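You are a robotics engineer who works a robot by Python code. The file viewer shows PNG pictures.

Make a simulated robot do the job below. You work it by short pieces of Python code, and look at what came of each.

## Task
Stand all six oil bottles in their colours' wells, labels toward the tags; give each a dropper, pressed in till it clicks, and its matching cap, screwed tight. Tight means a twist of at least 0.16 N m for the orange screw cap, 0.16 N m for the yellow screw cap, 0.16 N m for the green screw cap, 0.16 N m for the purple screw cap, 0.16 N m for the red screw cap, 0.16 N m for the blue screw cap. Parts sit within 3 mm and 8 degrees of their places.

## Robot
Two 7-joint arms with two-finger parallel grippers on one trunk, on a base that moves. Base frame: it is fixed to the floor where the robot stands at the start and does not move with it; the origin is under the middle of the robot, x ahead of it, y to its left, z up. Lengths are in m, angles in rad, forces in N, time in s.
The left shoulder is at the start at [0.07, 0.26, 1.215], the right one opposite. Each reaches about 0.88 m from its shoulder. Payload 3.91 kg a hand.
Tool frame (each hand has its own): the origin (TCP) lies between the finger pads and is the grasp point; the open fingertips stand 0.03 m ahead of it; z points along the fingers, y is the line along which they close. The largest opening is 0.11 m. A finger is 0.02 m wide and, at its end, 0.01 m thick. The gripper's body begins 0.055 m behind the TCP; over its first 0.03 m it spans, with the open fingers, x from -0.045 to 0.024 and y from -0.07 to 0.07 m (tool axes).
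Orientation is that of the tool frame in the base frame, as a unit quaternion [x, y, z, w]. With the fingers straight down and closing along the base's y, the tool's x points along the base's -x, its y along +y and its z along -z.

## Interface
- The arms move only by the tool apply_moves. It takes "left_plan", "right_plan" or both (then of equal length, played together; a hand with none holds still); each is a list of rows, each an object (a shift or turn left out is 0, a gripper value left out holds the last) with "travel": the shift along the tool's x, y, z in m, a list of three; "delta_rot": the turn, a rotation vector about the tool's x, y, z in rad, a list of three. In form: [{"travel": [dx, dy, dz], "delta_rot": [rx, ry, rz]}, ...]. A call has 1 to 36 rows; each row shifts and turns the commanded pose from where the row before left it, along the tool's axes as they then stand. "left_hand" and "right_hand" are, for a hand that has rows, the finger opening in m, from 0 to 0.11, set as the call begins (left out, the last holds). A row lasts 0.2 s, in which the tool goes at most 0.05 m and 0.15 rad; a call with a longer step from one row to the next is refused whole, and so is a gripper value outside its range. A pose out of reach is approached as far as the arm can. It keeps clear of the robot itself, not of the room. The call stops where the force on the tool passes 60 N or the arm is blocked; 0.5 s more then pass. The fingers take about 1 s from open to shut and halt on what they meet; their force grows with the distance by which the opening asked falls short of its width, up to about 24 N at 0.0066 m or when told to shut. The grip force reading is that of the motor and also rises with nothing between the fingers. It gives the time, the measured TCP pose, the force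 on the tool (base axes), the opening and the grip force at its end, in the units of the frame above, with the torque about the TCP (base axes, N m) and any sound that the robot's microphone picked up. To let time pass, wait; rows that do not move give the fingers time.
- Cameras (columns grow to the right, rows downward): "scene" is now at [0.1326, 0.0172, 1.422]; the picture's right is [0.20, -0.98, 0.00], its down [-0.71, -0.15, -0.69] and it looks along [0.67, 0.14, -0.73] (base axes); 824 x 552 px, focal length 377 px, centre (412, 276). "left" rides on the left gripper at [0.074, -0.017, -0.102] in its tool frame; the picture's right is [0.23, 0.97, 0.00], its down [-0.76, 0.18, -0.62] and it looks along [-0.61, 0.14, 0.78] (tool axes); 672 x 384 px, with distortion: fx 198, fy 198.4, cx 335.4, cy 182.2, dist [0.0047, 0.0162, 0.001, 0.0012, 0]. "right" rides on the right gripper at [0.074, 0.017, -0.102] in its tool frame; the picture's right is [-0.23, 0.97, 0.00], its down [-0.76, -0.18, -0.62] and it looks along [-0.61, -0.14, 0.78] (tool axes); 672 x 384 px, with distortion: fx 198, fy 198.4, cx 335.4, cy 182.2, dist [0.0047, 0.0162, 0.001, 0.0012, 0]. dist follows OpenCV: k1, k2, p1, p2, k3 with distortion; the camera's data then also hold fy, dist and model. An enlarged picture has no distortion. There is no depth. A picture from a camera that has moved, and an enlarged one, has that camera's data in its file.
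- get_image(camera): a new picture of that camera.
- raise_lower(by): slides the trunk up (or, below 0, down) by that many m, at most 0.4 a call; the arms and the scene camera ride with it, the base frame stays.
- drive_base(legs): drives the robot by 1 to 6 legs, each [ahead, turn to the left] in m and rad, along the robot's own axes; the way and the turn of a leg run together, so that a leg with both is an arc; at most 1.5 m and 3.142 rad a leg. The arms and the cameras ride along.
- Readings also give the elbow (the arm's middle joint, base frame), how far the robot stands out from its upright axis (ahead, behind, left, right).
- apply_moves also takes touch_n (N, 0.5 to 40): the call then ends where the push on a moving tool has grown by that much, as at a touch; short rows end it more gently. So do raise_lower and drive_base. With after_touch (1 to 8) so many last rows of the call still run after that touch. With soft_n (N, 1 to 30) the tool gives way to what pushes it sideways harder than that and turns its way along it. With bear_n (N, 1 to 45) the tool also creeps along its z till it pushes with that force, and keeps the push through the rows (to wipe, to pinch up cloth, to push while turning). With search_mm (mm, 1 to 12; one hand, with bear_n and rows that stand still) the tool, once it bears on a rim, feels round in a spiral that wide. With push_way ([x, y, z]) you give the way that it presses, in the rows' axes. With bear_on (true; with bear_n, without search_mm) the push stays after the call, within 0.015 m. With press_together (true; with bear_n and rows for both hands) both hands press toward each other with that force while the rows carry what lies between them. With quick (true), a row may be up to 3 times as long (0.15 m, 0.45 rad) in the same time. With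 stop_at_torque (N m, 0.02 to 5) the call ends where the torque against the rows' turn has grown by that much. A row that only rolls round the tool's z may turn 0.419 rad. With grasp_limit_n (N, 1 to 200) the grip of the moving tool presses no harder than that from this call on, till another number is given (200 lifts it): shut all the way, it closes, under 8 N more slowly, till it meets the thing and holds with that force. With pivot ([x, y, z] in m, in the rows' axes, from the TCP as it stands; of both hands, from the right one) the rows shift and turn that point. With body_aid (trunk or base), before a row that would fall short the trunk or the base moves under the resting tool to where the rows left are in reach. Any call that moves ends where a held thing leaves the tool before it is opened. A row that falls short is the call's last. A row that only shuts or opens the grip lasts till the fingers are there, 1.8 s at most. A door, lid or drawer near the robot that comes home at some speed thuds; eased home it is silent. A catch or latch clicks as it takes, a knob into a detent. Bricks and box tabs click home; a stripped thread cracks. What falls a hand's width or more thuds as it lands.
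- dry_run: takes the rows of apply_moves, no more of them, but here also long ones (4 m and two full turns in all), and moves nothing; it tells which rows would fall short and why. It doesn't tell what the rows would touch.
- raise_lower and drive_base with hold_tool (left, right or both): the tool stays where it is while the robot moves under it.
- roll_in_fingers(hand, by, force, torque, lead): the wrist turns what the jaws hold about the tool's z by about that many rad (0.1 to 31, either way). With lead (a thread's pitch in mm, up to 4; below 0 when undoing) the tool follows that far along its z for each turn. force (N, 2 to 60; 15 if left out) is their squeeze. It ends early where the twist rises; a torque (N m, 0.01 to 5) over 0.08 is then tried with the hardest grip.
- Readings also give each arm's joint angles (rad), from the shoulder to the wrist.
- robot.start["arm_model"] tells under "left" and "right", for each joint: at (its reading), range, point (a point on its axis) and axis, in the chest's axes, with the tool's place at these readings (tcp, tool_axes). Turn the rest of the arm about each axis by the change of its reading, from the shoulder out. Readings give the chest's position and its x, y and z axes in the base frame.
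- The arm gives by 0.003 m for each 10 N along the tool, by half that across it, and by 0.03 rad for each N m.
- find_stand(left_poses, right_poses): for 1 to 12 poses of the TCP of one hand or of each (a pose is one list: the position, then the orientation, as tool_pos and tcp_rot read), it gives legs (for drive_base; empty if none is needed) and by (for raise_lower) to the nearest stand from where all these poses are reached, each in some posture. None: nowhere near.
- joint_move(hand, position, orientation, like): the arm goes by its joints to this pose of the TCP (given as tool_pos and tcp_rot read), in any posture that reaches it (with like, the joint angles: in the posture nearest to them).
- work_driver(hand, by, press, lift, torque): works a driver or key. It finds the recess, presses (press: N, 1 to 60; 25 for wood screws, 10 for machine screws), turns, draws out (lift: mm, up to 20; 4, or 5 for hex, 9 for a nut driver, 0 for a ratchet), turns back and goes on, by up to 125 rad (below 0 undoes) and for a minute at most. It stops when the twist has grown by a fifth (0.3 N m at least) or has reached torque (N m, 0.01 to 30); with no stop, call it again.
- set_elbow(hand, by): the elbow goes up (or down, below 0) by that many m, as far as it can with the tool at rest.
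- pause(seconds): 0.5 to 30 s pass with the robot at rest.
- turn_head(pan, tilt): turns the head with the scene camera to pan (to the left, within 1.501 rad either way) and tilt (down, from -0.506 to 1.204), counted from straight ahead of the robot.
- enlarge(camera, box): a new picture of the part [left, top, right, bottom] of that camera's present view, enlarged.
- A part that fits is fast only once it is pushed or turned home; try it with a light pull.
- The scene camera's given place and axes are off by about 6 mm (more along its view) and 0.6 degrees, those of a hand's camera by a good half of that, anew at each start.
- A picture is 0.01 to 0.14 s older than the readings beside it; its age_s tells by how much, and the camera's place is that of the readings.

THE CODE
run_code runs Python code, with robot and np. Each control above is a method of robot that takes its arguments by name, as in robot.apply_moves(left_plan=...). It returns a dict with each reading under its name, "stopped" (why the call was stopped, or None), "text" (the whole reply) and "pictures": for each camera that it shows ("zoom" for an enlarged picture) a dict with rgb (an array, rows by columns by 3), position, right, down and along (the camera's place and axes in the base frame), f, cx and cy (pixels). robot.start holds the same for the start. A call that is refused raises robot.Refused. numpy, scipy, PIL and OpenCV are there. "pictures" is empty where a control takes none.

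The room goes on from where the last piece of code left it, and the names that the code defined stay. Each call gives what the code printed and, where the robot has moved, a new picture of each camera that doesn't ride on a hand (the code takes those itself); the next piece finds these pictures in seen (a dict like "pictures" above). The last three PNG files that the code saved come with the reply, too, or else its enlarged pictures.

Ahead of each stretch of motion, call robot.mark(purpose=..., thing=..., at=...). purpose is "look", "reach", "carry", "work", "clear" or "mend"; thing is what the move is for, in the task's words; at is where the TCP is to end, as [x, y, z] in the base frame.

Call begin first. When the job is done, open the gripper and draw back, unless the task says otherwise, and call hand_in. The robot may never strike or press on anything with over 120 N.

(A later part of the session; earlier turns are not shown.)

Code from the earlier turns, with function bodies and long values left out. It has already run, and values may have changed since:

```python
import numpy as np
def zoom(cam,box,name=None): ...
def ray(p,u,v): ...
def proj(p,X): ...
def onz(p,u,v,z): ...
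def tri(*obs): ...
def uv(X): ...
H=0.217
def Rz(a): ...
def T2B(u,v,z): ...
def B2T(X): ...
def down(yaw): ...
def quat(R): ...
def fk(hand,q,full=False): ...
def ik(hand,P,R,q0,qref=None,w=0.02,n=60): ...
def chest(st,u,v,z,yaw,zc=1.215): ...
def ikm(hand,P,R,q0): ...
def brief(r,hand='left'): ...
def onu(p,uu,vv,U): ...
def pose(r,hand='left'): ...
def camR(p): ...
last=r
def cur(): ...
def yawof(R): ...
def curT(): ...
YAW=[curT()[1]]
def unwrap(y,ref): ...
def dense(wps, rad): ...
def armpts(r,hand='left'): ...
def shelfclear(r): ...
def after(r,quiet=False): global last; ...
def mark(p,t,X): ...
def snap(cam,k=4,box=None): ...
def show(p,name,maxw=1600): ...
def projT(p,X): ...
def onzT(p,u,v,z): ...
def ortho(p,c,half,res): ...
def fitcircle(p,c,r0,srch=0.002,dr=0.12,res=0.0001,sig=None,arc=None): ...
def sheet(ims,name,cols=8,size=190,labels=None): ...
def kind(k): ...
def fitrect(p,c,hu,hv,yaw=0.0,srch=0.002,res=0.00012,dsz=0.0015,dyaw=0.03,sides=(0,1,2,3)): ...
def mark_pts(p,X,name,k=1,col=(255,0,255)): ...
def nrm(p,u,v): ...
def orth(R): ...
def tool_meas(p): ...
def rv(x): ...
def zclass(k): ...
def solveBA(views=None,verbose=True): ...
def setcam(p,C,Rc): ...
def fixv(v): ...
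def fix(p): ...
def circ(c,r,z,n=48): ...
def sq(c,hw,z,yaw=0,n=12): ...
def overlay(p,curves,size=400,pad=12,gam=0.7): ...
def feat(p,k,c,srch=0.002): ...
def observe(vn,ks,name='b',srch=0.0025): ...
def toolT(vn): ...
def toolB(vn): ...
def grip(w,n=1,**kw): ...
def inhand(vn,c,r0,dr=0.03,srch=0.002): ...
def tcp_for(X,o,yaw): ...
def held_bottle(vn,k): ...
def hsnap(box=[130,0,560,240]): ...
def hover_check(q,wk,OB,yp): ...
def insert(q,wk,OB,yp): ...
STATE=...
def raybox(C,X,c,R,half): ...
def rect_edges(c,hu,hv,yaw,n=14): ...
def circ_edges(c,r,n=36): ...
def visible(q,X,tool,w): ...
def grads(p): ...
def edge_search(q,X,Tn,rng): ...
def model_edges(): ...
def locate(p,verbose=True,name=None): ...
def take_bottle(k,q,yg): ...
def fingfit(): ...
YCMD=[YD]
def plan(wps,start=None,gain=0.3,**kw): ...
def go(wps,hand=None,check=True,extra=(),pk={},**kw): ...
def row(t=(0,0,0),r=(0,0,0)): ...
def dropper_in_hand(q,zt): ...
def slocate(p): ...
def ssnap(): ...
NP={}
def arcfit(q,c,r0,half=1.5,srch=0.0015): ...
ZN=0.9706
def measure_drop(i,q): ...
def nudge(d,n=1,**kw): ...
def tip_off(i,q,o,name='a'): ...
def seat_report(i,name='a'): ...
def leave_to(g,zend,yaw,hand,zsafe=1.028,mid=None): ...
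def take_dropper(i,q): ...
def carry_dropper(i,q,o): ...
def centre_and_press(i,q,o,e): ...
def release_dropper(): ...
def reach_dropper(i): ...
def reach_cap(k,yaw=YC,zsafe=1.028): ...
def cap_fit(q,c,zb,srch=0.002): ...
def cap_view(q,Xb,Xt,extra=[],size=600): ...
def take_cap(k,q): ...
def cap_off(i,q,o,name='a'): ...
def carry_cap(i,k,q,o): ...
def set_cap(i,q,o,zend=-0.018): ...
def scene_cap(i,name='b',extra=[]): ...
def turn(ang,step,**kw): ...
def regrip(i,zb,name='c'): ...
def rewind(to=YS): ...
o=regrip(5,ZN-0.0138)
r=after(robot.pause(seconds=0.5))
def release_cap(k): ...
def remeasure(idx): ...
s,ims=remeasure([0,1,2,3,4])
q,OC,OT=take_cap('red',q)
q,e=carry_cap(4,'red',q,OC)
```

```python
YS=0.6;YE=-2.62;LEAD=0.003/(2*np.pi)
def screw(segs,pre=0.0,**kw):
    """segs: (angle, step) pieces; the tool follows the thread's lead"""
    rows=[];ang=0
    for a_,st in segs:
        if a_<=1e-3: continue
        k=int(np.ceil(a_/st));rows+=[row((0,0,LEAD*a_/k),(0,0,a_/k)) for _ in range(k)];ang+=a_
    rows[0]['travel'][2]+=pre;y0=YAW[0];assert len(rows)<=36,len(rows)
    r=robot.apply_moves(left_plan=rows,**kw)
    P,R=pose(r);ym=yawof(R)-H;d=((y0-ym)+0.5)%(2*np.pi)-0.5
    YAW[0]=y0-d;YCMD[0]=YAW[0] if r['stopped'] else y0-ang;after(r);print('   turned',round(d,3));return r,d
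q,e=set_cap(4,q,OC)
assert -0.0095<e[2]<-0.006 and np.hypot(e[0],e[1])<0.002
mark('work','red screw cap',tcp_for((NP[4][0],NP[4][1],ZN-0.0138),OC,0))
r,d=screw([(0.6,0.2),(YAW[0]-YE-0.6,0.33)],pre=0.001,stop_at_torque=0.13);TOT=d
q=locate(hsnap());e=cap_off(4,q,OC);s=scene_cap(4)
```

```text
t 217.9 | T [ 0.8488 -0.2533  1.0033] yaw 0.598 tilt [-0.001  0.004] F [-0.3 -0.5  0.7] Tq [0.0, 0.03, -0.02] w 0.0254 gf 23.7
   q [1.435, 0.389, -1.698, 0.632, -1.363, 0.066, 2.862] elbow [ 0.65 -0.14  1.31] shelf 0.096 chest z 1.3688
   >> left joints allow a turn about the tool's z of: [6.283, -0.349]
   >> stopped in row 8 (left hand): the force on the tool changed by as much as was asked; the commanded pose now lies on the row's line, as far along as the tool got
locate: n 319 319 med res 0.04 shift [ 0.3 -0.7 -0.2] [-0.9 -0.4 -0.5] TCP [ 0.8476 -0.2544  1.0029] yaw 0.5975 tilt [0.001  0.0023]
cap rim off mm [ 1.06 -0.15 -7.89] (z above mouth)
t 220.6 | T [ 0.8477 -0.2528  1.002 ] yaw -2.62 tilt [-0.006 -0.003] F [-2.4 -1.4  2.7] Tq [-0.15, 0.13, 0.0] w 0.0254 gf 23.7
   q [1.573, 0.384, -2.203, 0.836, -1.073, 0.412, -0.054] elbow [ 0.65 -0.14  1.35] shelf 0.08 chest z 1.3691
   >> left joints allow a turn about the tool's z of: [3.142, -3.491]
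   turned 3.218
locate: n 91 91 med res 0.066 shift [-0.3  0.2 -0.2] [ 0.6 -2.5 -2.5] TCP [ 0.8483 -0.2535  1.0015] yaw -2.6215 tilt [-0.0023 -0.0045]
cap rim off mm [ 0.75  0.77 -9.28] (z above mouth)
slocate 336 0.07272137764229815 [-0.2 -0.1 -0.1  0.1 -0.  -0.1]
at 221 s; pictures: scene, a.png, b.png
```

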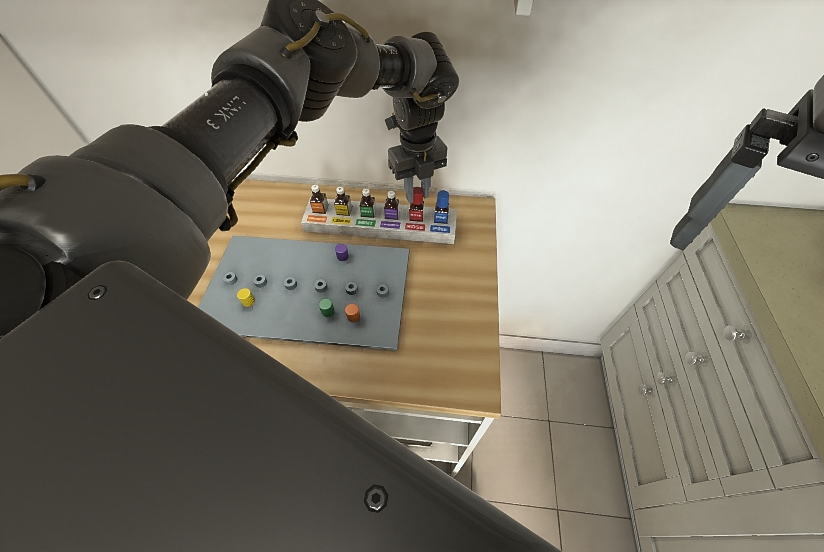

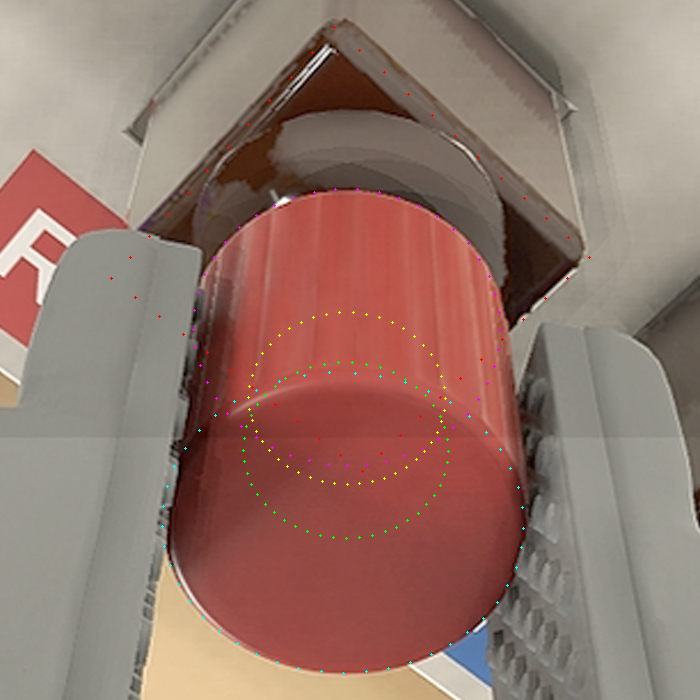

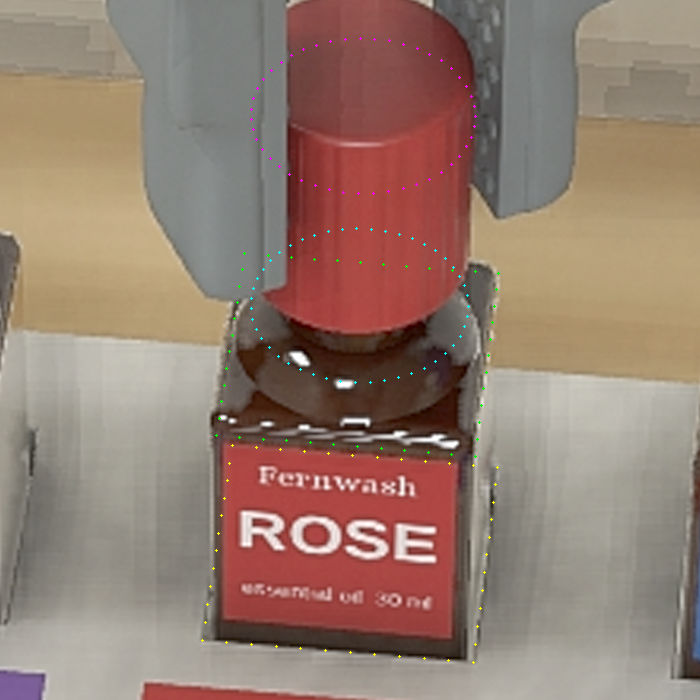

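```python
def finish_cap(i,TOT,z0=-0.0078):
    tight=False
    for it in range(5):
        zb=ZN+z0-LEAD*TOT
        room=YS-YE;to=YS if TOT<12.2 else YE+1.2
        rewind(to);o=regrip(i,zb);room=YAW[0]-YE
        fast=float(np.clip(11.6-TOT,0,room))
        if room-fast<0.2: r,d=screw([(room,0.33)],pre=0.0003,stop_at_torque=0.13);final=False
        else: r,d=screw([(fast,0.3),(room-fast,0.07)],pre=0.0003,stop_at_torque=0.24);final=True
        TOT+=d;print('total',round(TOT,2))
        assert 'crack' not in r['text']
        if r['stopped']:
            tight=final;break
        if final and r['left_torque'][2]>=0.23: tight=True;break
    q=locate(hsnap());e=cap_off(i,q,np.r_[0,0,o[2]]);s=scene_cap(i)
    return tight,TOT,e
tight,TOT,e=finish_cap(4,TOT);print(tight,TOT)
```

```text
t 223.4 | T [ 0.8477 -0.2528  1.0015] yaw 0.606 tilt [-0.     0.002] F [-0.   0.9  0.6] Tq [0.01, -0.01, -0.02] w 0.0363 gf 0.0
   q [1.419, 0.384, -1.648, 0.6, -1.381, 0.03, 2.836] elbow [ 0.65 -0.14  1.31] shelf 0.1 chest z 1.3679
   >> left joints allow a turn about the tool's z of: [6.283, -0.349]
locate: n 312 312 med res 0.037 shift [ 0.4 -0.8 -0.2] [-1.2 -0.5 -0.4] TCP [ 0.8475 -0.2538  1.0006] yaw 0.6054 tilt [-0.0005  0.0022]
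cap [ 0.8478 -0.2537  0.9613] [ 0.8477 -0.2537  0.991 ] in tool [-0.0002 -0.0002  0.0394] [-0.0002 -0.0001  0.0097]
t 224.1 | T [ 0.8482 -0.2526  1.0019] yaw 0.606 tilt [-0.     0.002] F [ 0.1 -0.   1.3] Tq [0.02, -0.01, 0.01] w 0.0255 gf 24.6
   q [1.419, 0.382, -1.651, 0.592, -1.381, 0.033, 2.833] elbow [ 0.64 -0.14  1.31] shelf 0.1 chest z 1.3679
   >> left joints allow a turn about the tool's z of: [6.283, -0.349]
t 226.7 | T [ 0.848  -0.2531  1.0006] yaw -2.624 tilt [-0.008 -0.003] F [-1.9 -0.1  4. ] Tq [-0.05, 0.17, 0.03] w 0.0255 gf 24.3
   q [1.555, 0.375, -2.196, 0.81, -1.079, 0.414, -0.075] elbow [ 0.65 -0.14  1.35] shelf 0.083 chest z 1.3726
   >> left joints allow a turn about the tool's z of: [3.142, -3.491]
   turned 3.23
total 6.45
t 229.6 | T [ 0.849  -0.2523  0.9982] yaw 0.606 tilt [0.004 0.003] F [-0.   0.3 -0.6] Tq [0.01, 0.03, -0.02] w 0.0355 gf 0.0
   q [1.433, 0.386, -1.735, 0.628, -1.339, 0.096, 2.88] elbow [ 0.65 -0.14  1.32] shelf 0.096 chest z 1.3718
   >> left joints allow a turn about the tool's z of: [6.283, -0.349]
locate: n 307 307 med res 0.039 shift [ 0.  -1.1  0.4] [-0.3  0.1 -1.5] TCP [ 0.8481 -0.2538  0.9988] yaw 0.6055 tilt [0.0018 0.0016]
cap [ 0.8474 -0.2535  0.9597] [ 0.8473 -0.2535  0.9894] in tool [0.0005 0.0007 0.0391] [0.0005 0.0007 0.0094]
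t 230.3 | T [ 0.8485 -0.2523  0.9985] yaw 0.598 tilt [0.002 0.   ] F [-0.6 -0.1  0.5] Tq [-0.02, 0.02, -0.01] w 0.0254 gf 23.3
   q [1.433, 0.389, -1.735, 0.637, -1.339, 0.094, 2.875] elbow [ 0.65 -0.14  1.32] shelf 0.096 chest z 1.3718
   >> left joints allow a turn about the tool's z of: [6.283, -0.349]
t 232.8 | T [ 0.846  -0.2513  0.9976] yaw -2.622 tilt [-0.004 -0.003] F [-2.3 -0.6  1. ] Tq [-0.14, 0.11, -0.01] w 0.0254 gf 23.5
   q [1.559, 0.379, -2.224, 0.836, -1.042, 0.415, -0.04] elbow [ 0.65 -0.14  1.35] shelf 0.081 chest z 1.376
   >> left joints allow a turn about the tool's z of: [3.142, -3.491]
   turned 3.22
total 9.67
t 235.3 | T [ 0.8475 -0.2529  0.9981] yaw 0.608 tilt [-0.     0.002] F [-0.2  0.  -0.4] Tq [0.0, -0.01, -0.01] w 0.0357 gf 0.1
   q [1.407, 0.377, -1.676, 0.588, -1.353, 0.049, 2.841] elbow [ 0.65 -0.14  1.31] shelf 0.1 chest z 1.3751
   >> left joints allow a turn about the tool's z of: [6.283, -0.349]
locate: n 305 305 med res 0.037 shift [ 0.4 -0.8 -0.3] [-0.6 -0.3 -0.7] TCP [ 0.8478 -0.2532  0.9972] yaw 0.6082 tilt [-0.0008  0.0021]
cap [ 0.8478 -0.2532  0.9582] [ 0.8478 -0.2533  0.9879] in tool [ 0.0001 -0.0001  0.039 ] [ 0.0001 -0.0001  0.0093]
t 236.2 | T [ 0.8478 -0.2527  0.9982] yaw 0.608 tilt [-0.     0.002] F [ 0.  -0.4 -0.4] Tq [0.0, 0.03, 0.0] w 0.0254 gf 23.9
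   q [1.407, 0.375, -1.676, 0.583, -1.353, 0.052, 2.838] elbow [ 0.65 -0.14  1.31] shelf 0.1 chest z 1.3751
   >> left joints allow a turn about the tool's z of: [6.283, -0.349]
t 241.3 | T [ 0.8465 -0.2531  0.9964] yaw -2.158 tilt [-0.002 -0.005] F [-0.7 -0.9  0.7] Tq [-0.03, 0.07, 0.03] w 0.0253 gf 23.8
   q [1.567, 0.384, -2.211, 0.843, -1.056, 0.412, 0.419] elbow [ 0.65 -0.14  1.35] shelf 0.083 chest z 1.3691
   >> left joints allow a turn about the tool's z of: [3.665, -3.142]
   >> stopped in row 20 (left hand): the torque grew by the amount asked; the commanded pose is now the measured one
   turned 2.766
total 12.43
locate: n 106 106 med res 0.086 shift [ 0.5 -0.  -0. ] [ 1.3 -1.8 -1.8] TCP [ 0.8479 -0.2533  0.9958] yaw -2.1595 tilt [-0.0005 -0.0051]
cap rim off mm [  0.87   0.81 -13.83] (z above mouth)
slocate 336 0.0737610208395247 [-0.2 -0.  -0.2  0.   0.  -0.1]
True 12.43284186626067
at 241 s; pictures: scene, c.png, a.png, b.png
```

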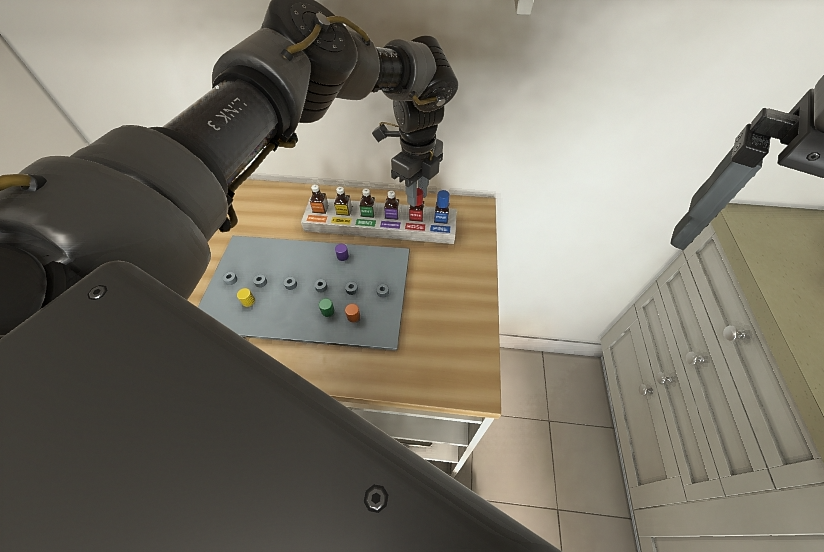

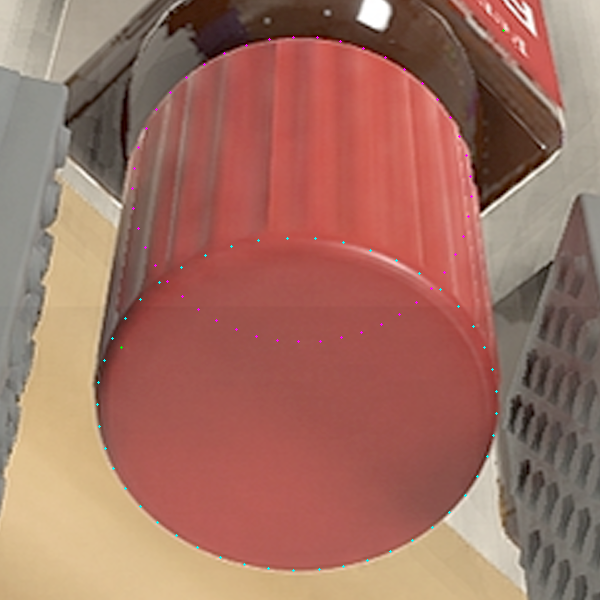

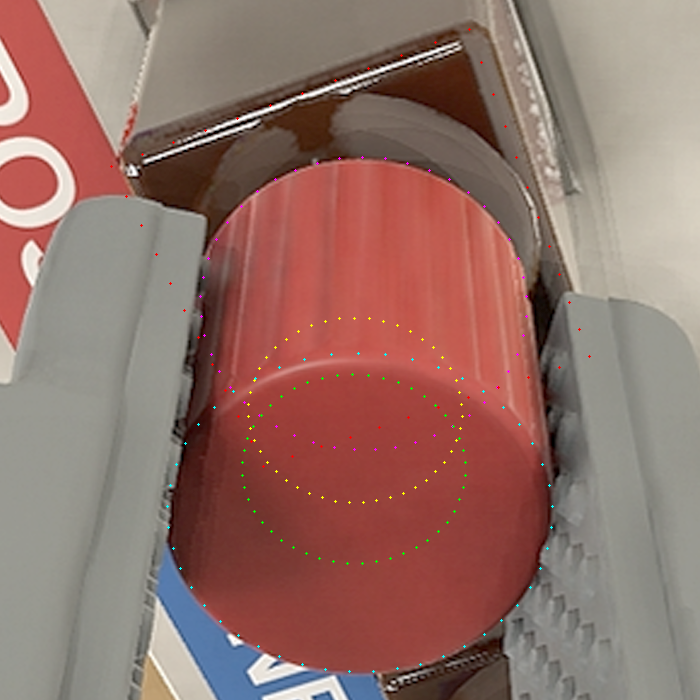

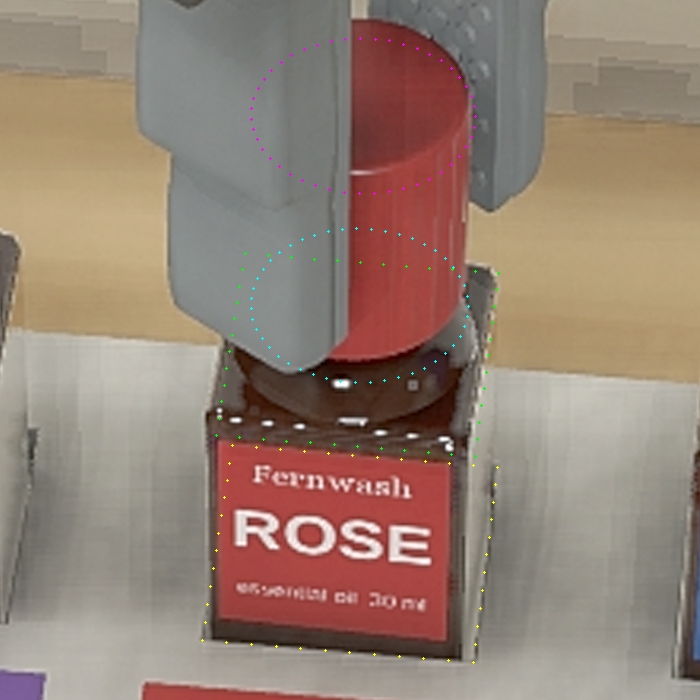

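```python
def proof():
    r=turn(0.04,0.014,stop_at_torque=0.34);assert 'crack' not in r['text'];return r['left_torque'][2],r['stopped']
print(proof())
```

```text
t 242.6 | T [ 0.8464 -0.2534  0.9964] yaw -2.194 tilt [-0.004 -0.001] F [-1.2 -0.4  0.3] Tq [0.01, -0.03, 0.27] w 0.0253 gf 24.1
   q [1.569, 0.382, -2.222, 0.843, -1.051, 0.419, 0.389] elbow [ 0.65 -0.14  1.35] shelf 0.083 chest z 1.3691
   >> left joints allow a turn about the tool's z of: [3.665, -3.142]
   turned 0.036
(0.27, None)
at 243 s; pictures: scene
```

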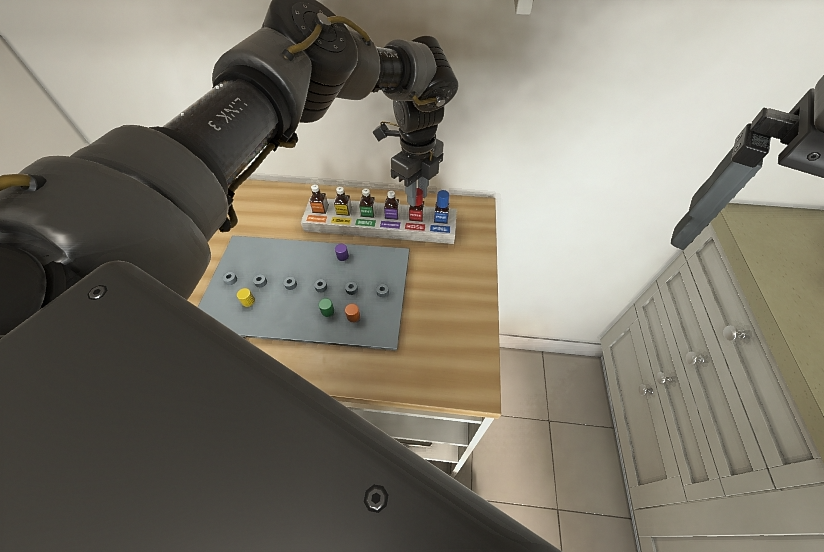

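```python
def start_cap(i,k,yaw=-0.7):
    q=reach_cap(k,yaw=yaw,zsafe=1.032)
    q,OC,OT=take_cap(k,q)
    assert np.linalg.norm((OC-OT)[:2])<0.0008
    q,e=carry_cap(i,k,q,OC);assert np.hypot(e[0],e[1])<0.005 and e[2]>0.0125
    q,e=set_cap(i,q,OC)
    assert -0.0095<e[2]<-0.006 and np.hypot(e[0],e[1])<0.002
    mark('work',k+' screw cap',tcp_for((NP[i][0],NP[i][1],ZN-0.0138),OC,0))
    r,d=screw([(0.6,0.2),(YAW[0]-YE-0.6,0.33)],pre=0.001,stop_at_torque=0.13)
    q=locate(hsnap());e2=cap_off(i,q,OC);s=scene_cap(i);print('sank mm',(e[2]-e2[2])*1000)
    return d,r['stopped'],e2
release_cap('red')
TOT,st_,e=start_cap(3,'purple')
```

```text
t 243.6 | T [ 0.8466 -0.253   0.9956] yaw -2.204 tilt [-0.007 -0.005] F [ 0.1  0.6 -0.3] Tq [0.04, 0.01, -0.01] w 0.0373 gf 0.0
   q [1.571, 0.38, -2.224, 0.843, -1.051, 0.422, 0.382] elbow [ 0.65 -0.14  1.35] shelf 0.082 chest z 1.3691
   >> left joints allow a turn about the tool's z of: [3.665, -3.142]
t 247.1 | T [ 0.7274 -0.0983  0.9294] yaw -0.696 tilt [-0.001 -0.002] F [ 0.7 -0.2  0.2] Tq [-0.01, -0.01, 0.02] w 0.0402 gf 0.1
   q [1.365, 0.948, -1.902, 1.545, -1.066, -0.106, 1.904] elbow [0.61 0.07 1.31] shelf 0.153 chest z 1.3697
   >> left joints allow a turn about the tool's z of: [5.061, -1.222]
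locate: n 164 161 med res 0.07 shift [ 0.6 -0.4 -0.2] [-0.2 -0.2  0.3] TCP [ 0.7274 -0.0984  0.9284] yaw -0.6941 tilt [ 0.0014 -0.0012]
cap top in tool (map) [ 0.     -0.0006  0.0114]
before: bottom [ 0.0002 -0.0008  0.0409] top [ 0.0005 -0.0009  0.0112]
t 248.0 | T [ 0.7265 -0.099   0.9293] yaw -0.696 tilt [-0.001 -0.002] F [-0.4 -0.   0. ] Tq [0.0, -0.02, 0.0] w 0.0253 gf 23.7
   q [1.363, 0.946, -1.902, 1.546, -1.066, -0.108, 1.906] elbow [0.61 0.07 1.31] shelf 0.153 chest z 1.3696
   >> left joints allow a turn about the tool's z of: [5.061, -1.047]
locate: n 172 169 med res 0.074 shift [ 0.5 -0.6 -0.6] [ 0.  -0.3  0.5] TCP [ 0.7271 -0.0993  0.9278] yaw -0.6945 tilt [ 0.001  -0.0016]
in hand: bottom [ 0.0007 -0.0002  0.0403] top [ 0.001  -0.0002  0.0106]
t 250.9 | T [ 0.8456 -0.1956  1.0264] yaw 0.599 tilt [0. 0.] F [0.8 0.4 0.4] Tq [0.04, 0.04, 0.02] w 0.0253 gf 24.4
   q [1.527, 0.574, -1.829, 0.911, -1.323, 0.141, 2.969] elbow [ 0.65 -0.07  1.34] shelf 0.07 chest z 1.3677
   >> left joints allow a turn about the tool's z of: [6.283, 0.0]
locate: n 274 274 med res 0.04 shift [-0.2 -1.   0.3] [ 0.9  0.4 -0.1] TCP [ 0.8461 -0.1971  1.0259] yaw 0.6006 tilt [-0.0002 -0.0003]
cap rim off mm [-0.77 -1.99 15.  ] (z above mouth)
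t 253.0 | T [ 0.8458 -0.194   1.0028] yaw 0.599 tilt [-0.001 -0.004] F [-0.7 -0.8 -0.3] Tq [-0.01, 0.03, -0.04] w 0.0253 gf 23.6
   q [1.484, 0.56, -1.831, 0.866, -1.286, 0.141, 2.943] elbow [ 0.65 -0.07  1.33] shelf 0.086 chest z 1.3676
   >> left joints allow a turn about the tool's z of: [6.283, -0.175]
   >> stopped in row 8 (left hand): the force on the tool changed by as much as was asked; the commanded pose now lies on the row's line, as far along as the tool got
locate: n 270 270 med res 0.033 shift [ 0.9 -0.9  0.9] [ 0.8 -0.  -1.3] TCP [ 0.847  -0.1947  1.0037] yaw 0.5991 tilt [-0.0003 -0.0011]
cap rim off mm [ 0.13  0.41 -7.28] (z above mouth)
t 255.6 | T [ 0.8461 -0.1936  1.0015] yaw -2.62 tilt [ 0.001 -0.008] F [-1.1 -1.5  3. ] Tq [-0.17, 0.05, 0.0] w 0.0253 gf 23.8
   q [1.627, 0.534, -2.241, 1.004, -1.025, 0.375, -0.052] elbow [ 0.65 -0.08  1.36] shelf 0.071 chest z 1.3639
   >> left joints allow a turn about the tool's z of: [3.142, -3.316]
   turned 3.22
locate: n 90 90 med res 0.038 shift [ 0.6 -0.3  0.6] [ 0.1 -0.8 -2.9] TCP [ 0.847  -0.1945  1.0023] yaw -2.6215 tilt [ 0.0012 -0.0088]
cap rim off mm [ 1.11  1.3  -8.66] (z above mouth)
slocate 336 0.07265564539287292 [-0.1 -0.1 -0.2  0.   0.  -0.2]
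sank mm 1.3867411955073017
at 256 s; pictures: scene, c.png, a.png, b.png
```

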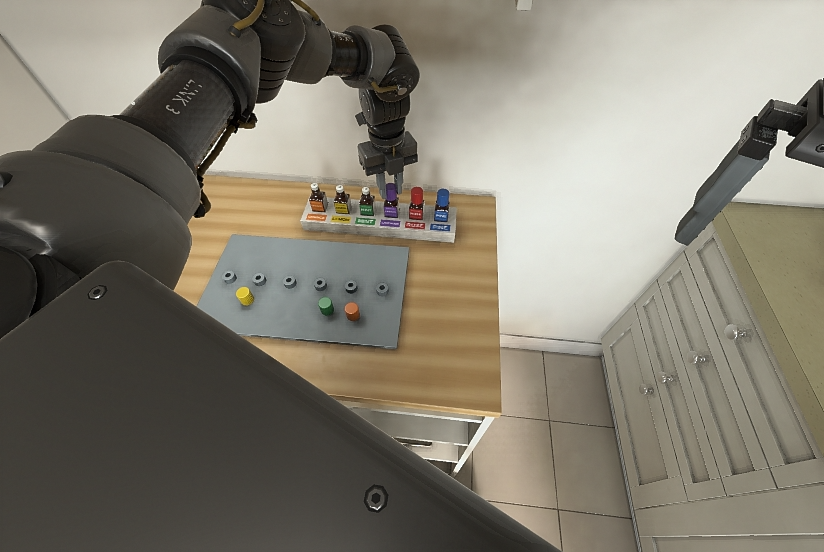

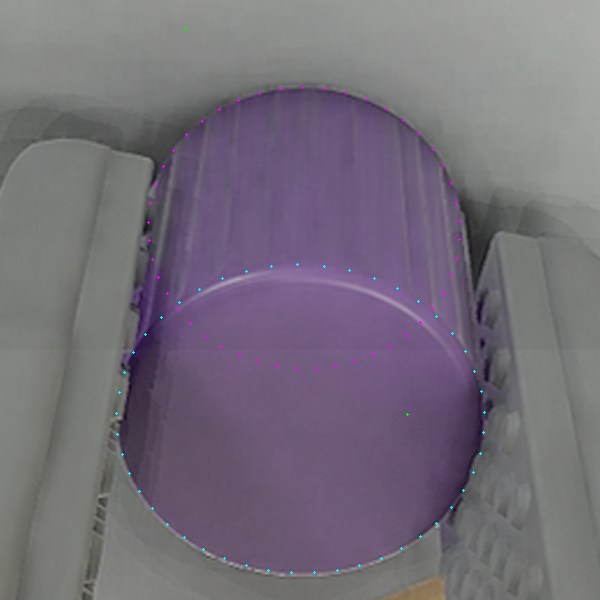

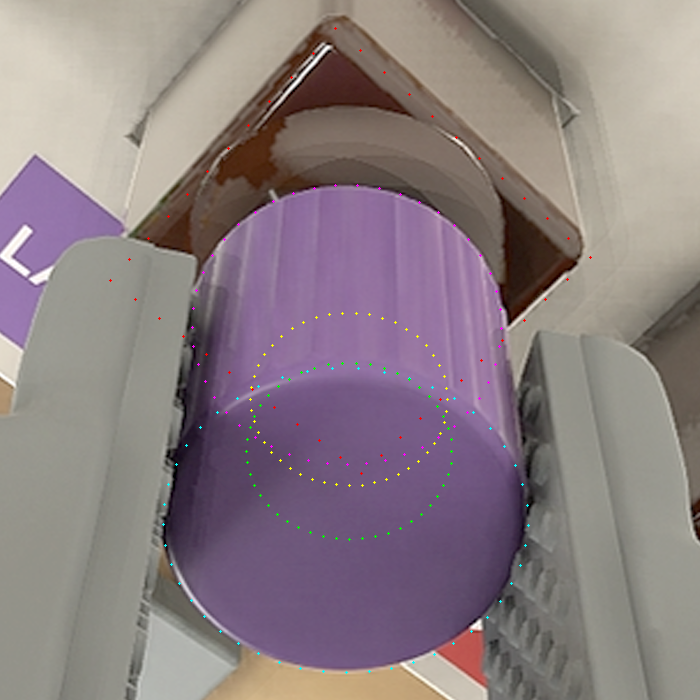

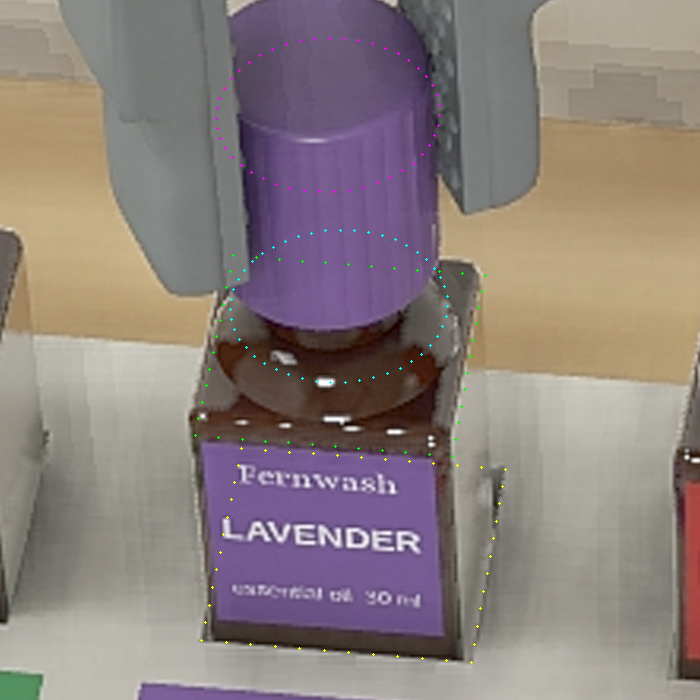

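```python
assert not st_
tight,TOT,e=finish_cap(3,TOT);print(tight,TOT)
if tight and e[2]<-0.0128: print(proof())
```

```text
t 258.1 | T [ 0.8476 -0.1919  1.0012] yaw 0.606 tilt [0. 0.] F [-0.1  0.   0.5] Tq [-0.04, -0.01, -0.05] w 0.0363 gf 0.0
   q [1.422, 0.559, -1.672, 0.805, -1.353, 0.033, 2.869] elbow [ 0.65 -0.08  1.32] shelf 0.094 chest z 1.3719
   >> left joints allow a turn about the tool's z of: [6.283, -0.175]
locate: n 267 267 med res 0.037 shift [ 0.8 -1.8  0.1] [-0.5 -0.4  0.2] TCP [ 0.8475 -0.1941  1.002 ] yaw 0.6063 tilt [-0.0002 -0.0004]
cap [ 0.8476 -0.1953  0.9613] [ 0.8475 -0.1953  0.991 ] in tool [ 0.0006 -0.001   0.0408] [ 0.0006 -0.0011  0.0111]
t 258.8 | T [ 0.8477 -0.1923  1.001 ] yaw 0.606 tilt [-0.002  0.002] F [-0.   0.8  0.3] Tq [0.04, 0.02, 0.01] w 0.0254 gf 24.0
   q [1.422, 0.553, -1.676, 0.796, -1.353, 0.037, 2.866] elbow [ 0.65 -0.08  1.32] shelf 0.094 chest z 1.3719
   >> left joints allow a turn about the tool's z of: [6.283, -0.175]
t 261.4 | T [ 0.8468 -0.195   1.    ] yaw -2.624 tilt [-0.004 -0.011] F [-2.  -2.5  1.8] Tq [-0.16, 0.06, -0.03] w 0.0254 gf 24.2
   q [1.581, 0.538, -2.159, 0.96, -1.075, 0.337, -0.112] elbow [ 0.66 -0.08  1.36] shelf 0.075 chest z 1.3706
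   >> left joints allow a turn about the tool's z of: [3.142, -3.491]
   turned 3.23
total 6.45
t 263.9 | T [ 0.8465 -0.1951  0.9998] yaw 0.606 tilt [-0.002 -0.   ] F [0.7 0.1 0.3] Tq [-0.02, 0.02, 0.04] w 0.0364 gf 0.1
   q [1.424, 0.553, -1.688, 0.806, -1.344, 0.044, 2.878] elbow [ 0.65 -0.08  1.32] shelf 0.094 chest z 1.3722
   >> left joints allow a turn about the tool's z of: [6.283, -0.175]
locate: n 270 270 med res 0.036 shift [ 0.3 -1.   0.3] [ 0.2  0.  -0.9] TCP [ 0.8468 -0.1956  1.0001] yaw 0.6055 tilt [-0.0016  0.0004]
cap [ 0.8473 -0.1951  0.9597] [ 0.8474 -0.1952  0.9894] in tool [-0.0007  0.      0.0403] [-0.0007 -0.      0.0106]
t 264.8 | T [ 0.8466 -0.1947  0.9997] yaw 0.606 tilt [-0.002 -0.002] F [-0.  -0.5  0.8] Tq [-0.05, -0.03, -0.02] w 0.0254 gf 24.5
   q [1.422, 0.555, -1.688, 0.805, -1.342, 0.047, 2.876] elbow [ 0.65 -0.08  1.32] shelf 0.094 chest z 1.3722
   >> left joints allow a turn about the tool's z of: [6.283, -0.175]
t 267.3 | T [ 0.847  -0.1937  0.9983] yaw -2.628 tilt [-0.001 -0.006] F [-0.4 -1.   3.1] Tq [-0.04, 0.0, 0.06] w 0.0254 gf 23.8
   q [1.604, 0.532, -2.22, 0.983, -1.033, 0.365, -0.079] elbow [ 0.65 -0.08  1.36] shelf 0.074 chest z 1.3679
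   >> left joints allow a turn about the tool's z of: [3.142, -3.491]
   turned 3.234
total 9.68
t 269.8 | T [ 0.8474 -0.1934  0.9983] yaw 0.61 tilt [0. 0.] F [ 0.1 -0.2  0. ] Tq [0.0, -0.04, 0.0] w 0.0363 gf 0.1
   q [1.417, 0.553, -1.674, 0.794, -1.347, 0.035, 2.869] elbow [ 0.65 -0.07  1.32] shelf 0.097 chest z 1.3708
   >> left joints allow a turn about the tool's z of: [6.283, -0.175]
locate: n 269 269 med res 0.038 shift [ 1.3 -0.3  0.5] [ 0.6 -0.5 -1.2] TCP [ 0.8479 -0.1942  0.9984] yaw 0.6102 tilt [-0.0004 -0.    ]
cap [ 0.8471 -0.1959  0.9582] [ 0.847  -0.1959  0.9879] in tool [ 0.0017 -0.0009  0.0402] [ 0.0017 -0.0009  0.0105]
t 270.4 | T [ 0.8481 -0.1945  0.9983] yaw 0.61 tilt [0. 0.] F [-0.4 -0.3  1.8] Tq [0.06, 0.08, -0.02] w 0.0257 gf 23.8
   q [1.419, 0.55, -1.676, 0.792, -1.351, 0.035, 2.871] elbow [ 0.65 -0.08  1.32] shelf 0.096 chest z 1.3708
   >> left joints allow a turn about the tool's z of: [6.283, -0.175]
t 275.4 | T [ 0.8469 -0.1947  0.9975] yaw -2.139 tilt [-0.001 -0.007] F [-0.3 -1.1  0.5] Tq [-0.04, 0.02, 0.0] w 0.0254 gf 24.1
   q [1.599, 0.534, -2.194, 0.977, -1.052, 0.353, 0.4] elbow [ 0.65 -0.08  1.36] shelf 0.076 chest z 1.3652
   >> left joints allow a turn about the tool's z of: [3.665, -2.967]
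   >> stopped in row 20 (left hand): the torque grew by the amount asked; the commanded pose is now the measured one
   turned 2.749
total 12.43
locate: n 152 152 med res 0.064 shift [ 0.4 -0.4 -0.1] [ 0.9 -2.3 -1.3] TCP [ 0.8475 -0.1955  0.9978] yaw -2.1395 tilt [ 0.0021 -0.0073]
cap rim off mm [  1.18  -0.1  -13.06] (z above mouth)
slocate 336 0.07343217708989058 [-0.2 -0.1 -0.2  0.1 -0.  -0.1]
True 12.43217965526347
t 276.2 | T [ 0.8467 -0.1949  0.9975] yaw -2.165 tilt [-0.003 -0.01 ] F [-1.6 -2.7  0.1] Tq [-0.02, 0.01, 0.27] w 0.0254 gf 23.9
   q [1.6, 0.536, -2.199, 0.981, -1.047, 0.354, 0.377] elbow [ 0.66 -0.08  1.36] shelf 0.076 chest z 1.3657
   >> left joints allow a turn about the tool's z of: [3.491, -2.967]
   turned 0.026
(0.27, None)
at 276 s; pictures: scene, c.png, a.png, b.png
```

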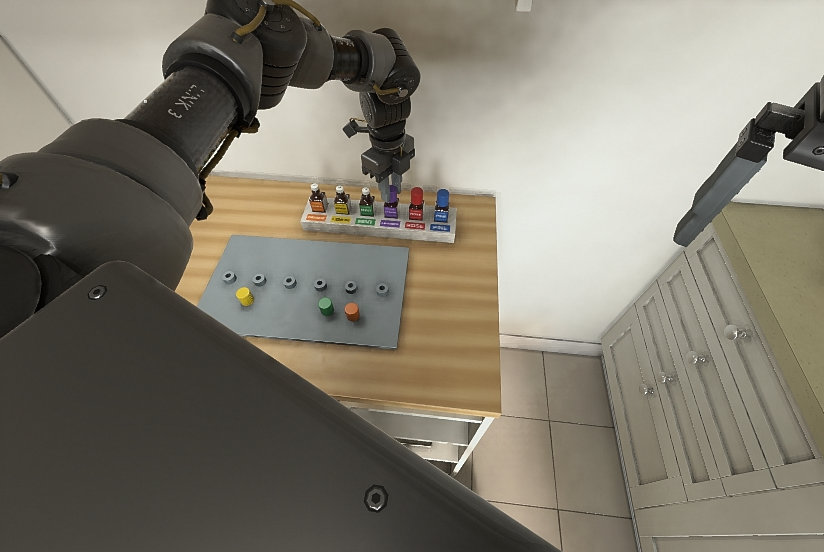

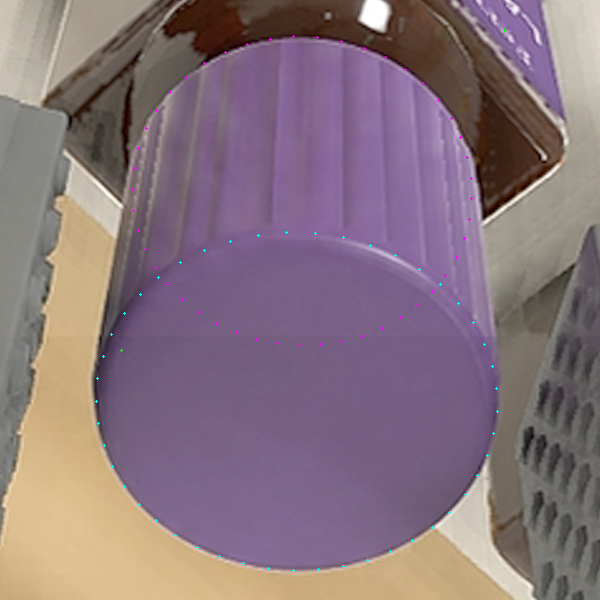

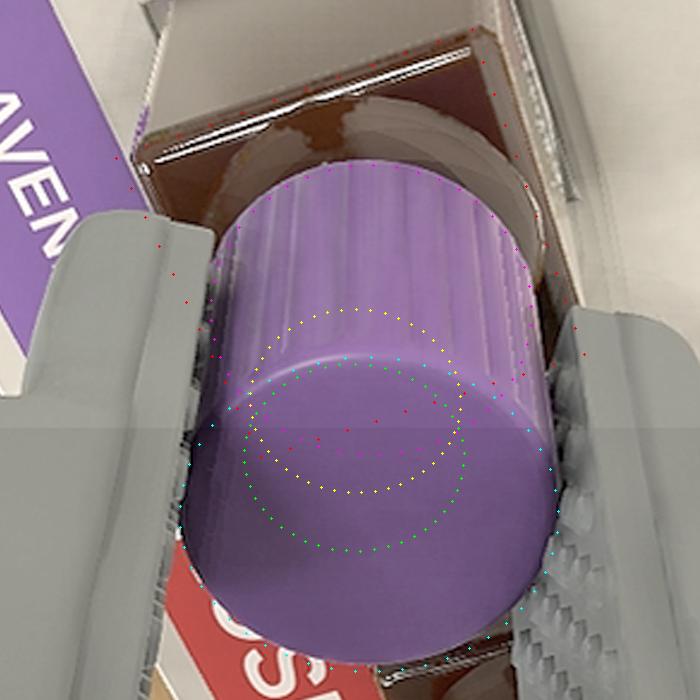

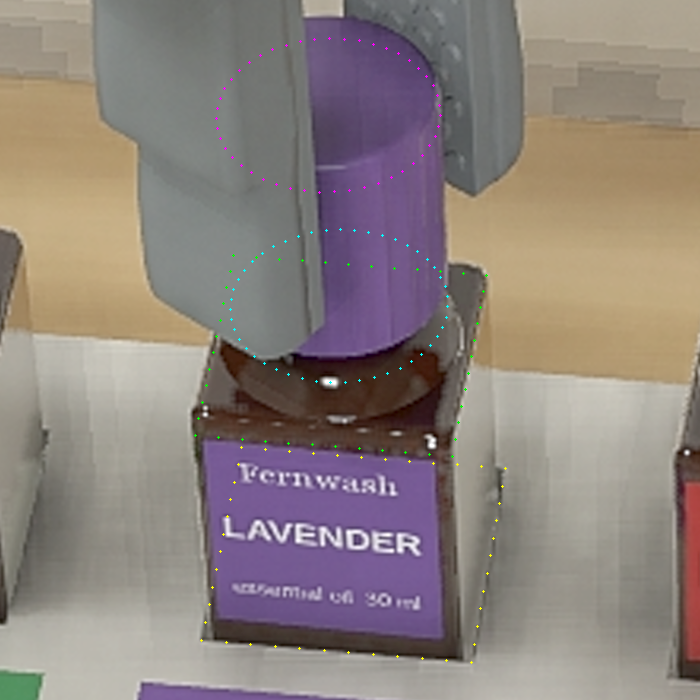

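```python
release_cap('purple')
TOT,st_,e=start_cap(2,'green',yaw=-0.9)
```

```text
t 276.8 | T [ 0.8469 -0.1948  0.9971] yaw -2.175 tilt [-0.004 -0.001] F [-1.2  0.3 -0.3] Tq [0.02, 0.01, 0.03] w 0.0366 gf 0.0
   q [1.602, 0.527, -2.206, 0.974, -1.051, 0.358, 0.368] elbow [ 0.66 -0.08  1.36] shelf 0.076 chest z 1.3651
   >> left joints allow a turn about the tool's z of: [3.491, -2.967]
t 279.8 | T [ 0.5829 -0.0995  0.9305] yaw -0.905 tilt [-0.    -0.004] F [ 0.8 -0.2 -0.6] Tq [-0.02, -0.01, 0.0] w 0.0407 gf 0.0
   q [1.353, 1.045, -2.04, 2.075, -1.019, -0.398, 2.046] elbow [0.6  0.11 1.31] shelf 0.174 chest z 1.3746
   >> left joints allow a turn about the tool's z of: [5.061, -0.873]
locate: n 112 111 med res 0.104 shift [ 1.   0.5 -0.2] [ 0.4 -0.1 -0.6] TCP [ 0.5836 -0.0991  0.9294] yaw -0.9037 tilt [ 0.0003 -0.0031]
cap top in tool (map) [-0.0004  0.0002  0.0123]
before: bottom [-0.0004  0.      0.0419] top [-0.0004  0.      0.0122]
t 281.2 | T [ 0.5834 -0.1007  0.9287] yaw -0.905 tilt [-0.    -0.004] F [ 0.6 -0.2  0.1] Tq [0.0, -0.01, 0.01] w 0.0255 gf 24.0
   q [1.353, 1.044, -2.04, 2.075, -1.019, -0.398, 2.047] elbow [0.59 0.11 1.31] shelf 0.174 chest z 1.3738
   >> left joints allow a turn about the tool's z of: [5.061, -0.873]
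locate: n 139 138 med res 0.089 shift [0.7 0.9 0.3] [ 0.6 -0.2 -0.3] TCP [ 0.5841 -0.1     0.929 ] yaw -0.9035 tilt [-0.0002 -0.003 ]
in hand: bottom [ 0.0004 -0.0001  0.0415] top [ 0.0004 -0.0001  0.0118]
t 284.3 | T [ 0.848  -0.1376  1.0266] yaw 0.602 tilt [-0.004 -0.003] F [-0.  -0.2  0.2] Tq [0.02, 0.0, 0.01] w 0.0255 gf 24.2
   q [1.536, 0.691, -1.866, 0.97, -1.29, 0.159, 2.915] elbow [ 0.65 -0.02  1.35] shelf 0.067 chest z 1.3713
   >> left joints allow a turn about the tool's z of: [6.283, -0.175]
locate: n 218 218 med res 0.036 shift [ 0.9 -1.2  0.1] [-0.2 -0.6 -1.2] TCP [ 0.8479 -0.1391  1.0262] yaw 0.6021 tilt [-0.0026 -0.0038]
cap rim off mm [ 0.53 -1.11 14.05] (z above mouth)
t 286.5 | T [ 0.8461 -0.1371  1.005 ] yaw 0.602 tilt [-0.004 -0.003] F [0.8 1.2 0.3] Tq [0.05, 0.01, 0.0] w 0.0255 gf 24.3
   q [1.492, 0.682, -1.861, 0.942, -1.257, 0.152, 2.901] elbow [ 0.65 -0.03  1.34] shelf 0.084 chest z 1.3712
   >> left joints allow a turn about the tool's z of: [6.283, -0.175]
   >> stopped in row 8 (left hand): the force on the tool changed by as much as was asked; the commanded pose now lies on the row's line, as far along as the tool got
locate: n 216 216 med res 0.035 shift [ 0.6 -0.6 -0.1] [-0.5 -0.5 -1.1] TCP [ 0.8468 -0.1379  1.0044] yaw 0.6014 tilt [-0.0031 -0.0037]
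cap rim off mm [-0.52  0.09 -7.71] (z above mouth)
t 289.0 | T [ 0.8466 -0.1368  1.0033] yaw -2.624 tilt [-0.004 -0.001] F [-1.7  1.1  3.2] Tq [0.08, 0.14, 0.05] w 0.0255 gf 24.1
   q [1.618, 0.651, -2.196, 1.033, -1.065, 0.328, -0.161] elbow [ 0.65 -0.04  1.36] shelf 0.07 chest z 1.3679
   >> left joints allow a turn about the tool's z of: [2.967, -3.491]
   turned 3.226
locate: n 88 88 med res 0.049 shift [ 0.  -0.5 -0.2] [ 0.3 -1.8 -2.3] TCP [ 0.8468 -0.1378  1.003 ] yaw -2.6245 tilt [-0.0042 -0.0004]
cap rim off mm [-0.08  0.94 -9.09] (z above mouth)
slocate 336 0.07389615561697913 [-0.1 -0.1 -0.3  0.1  0.1 -0.1]
sank mm 1.3724074509948725
at 289 s; pictures: scene, c.png, a.png, b.png
```

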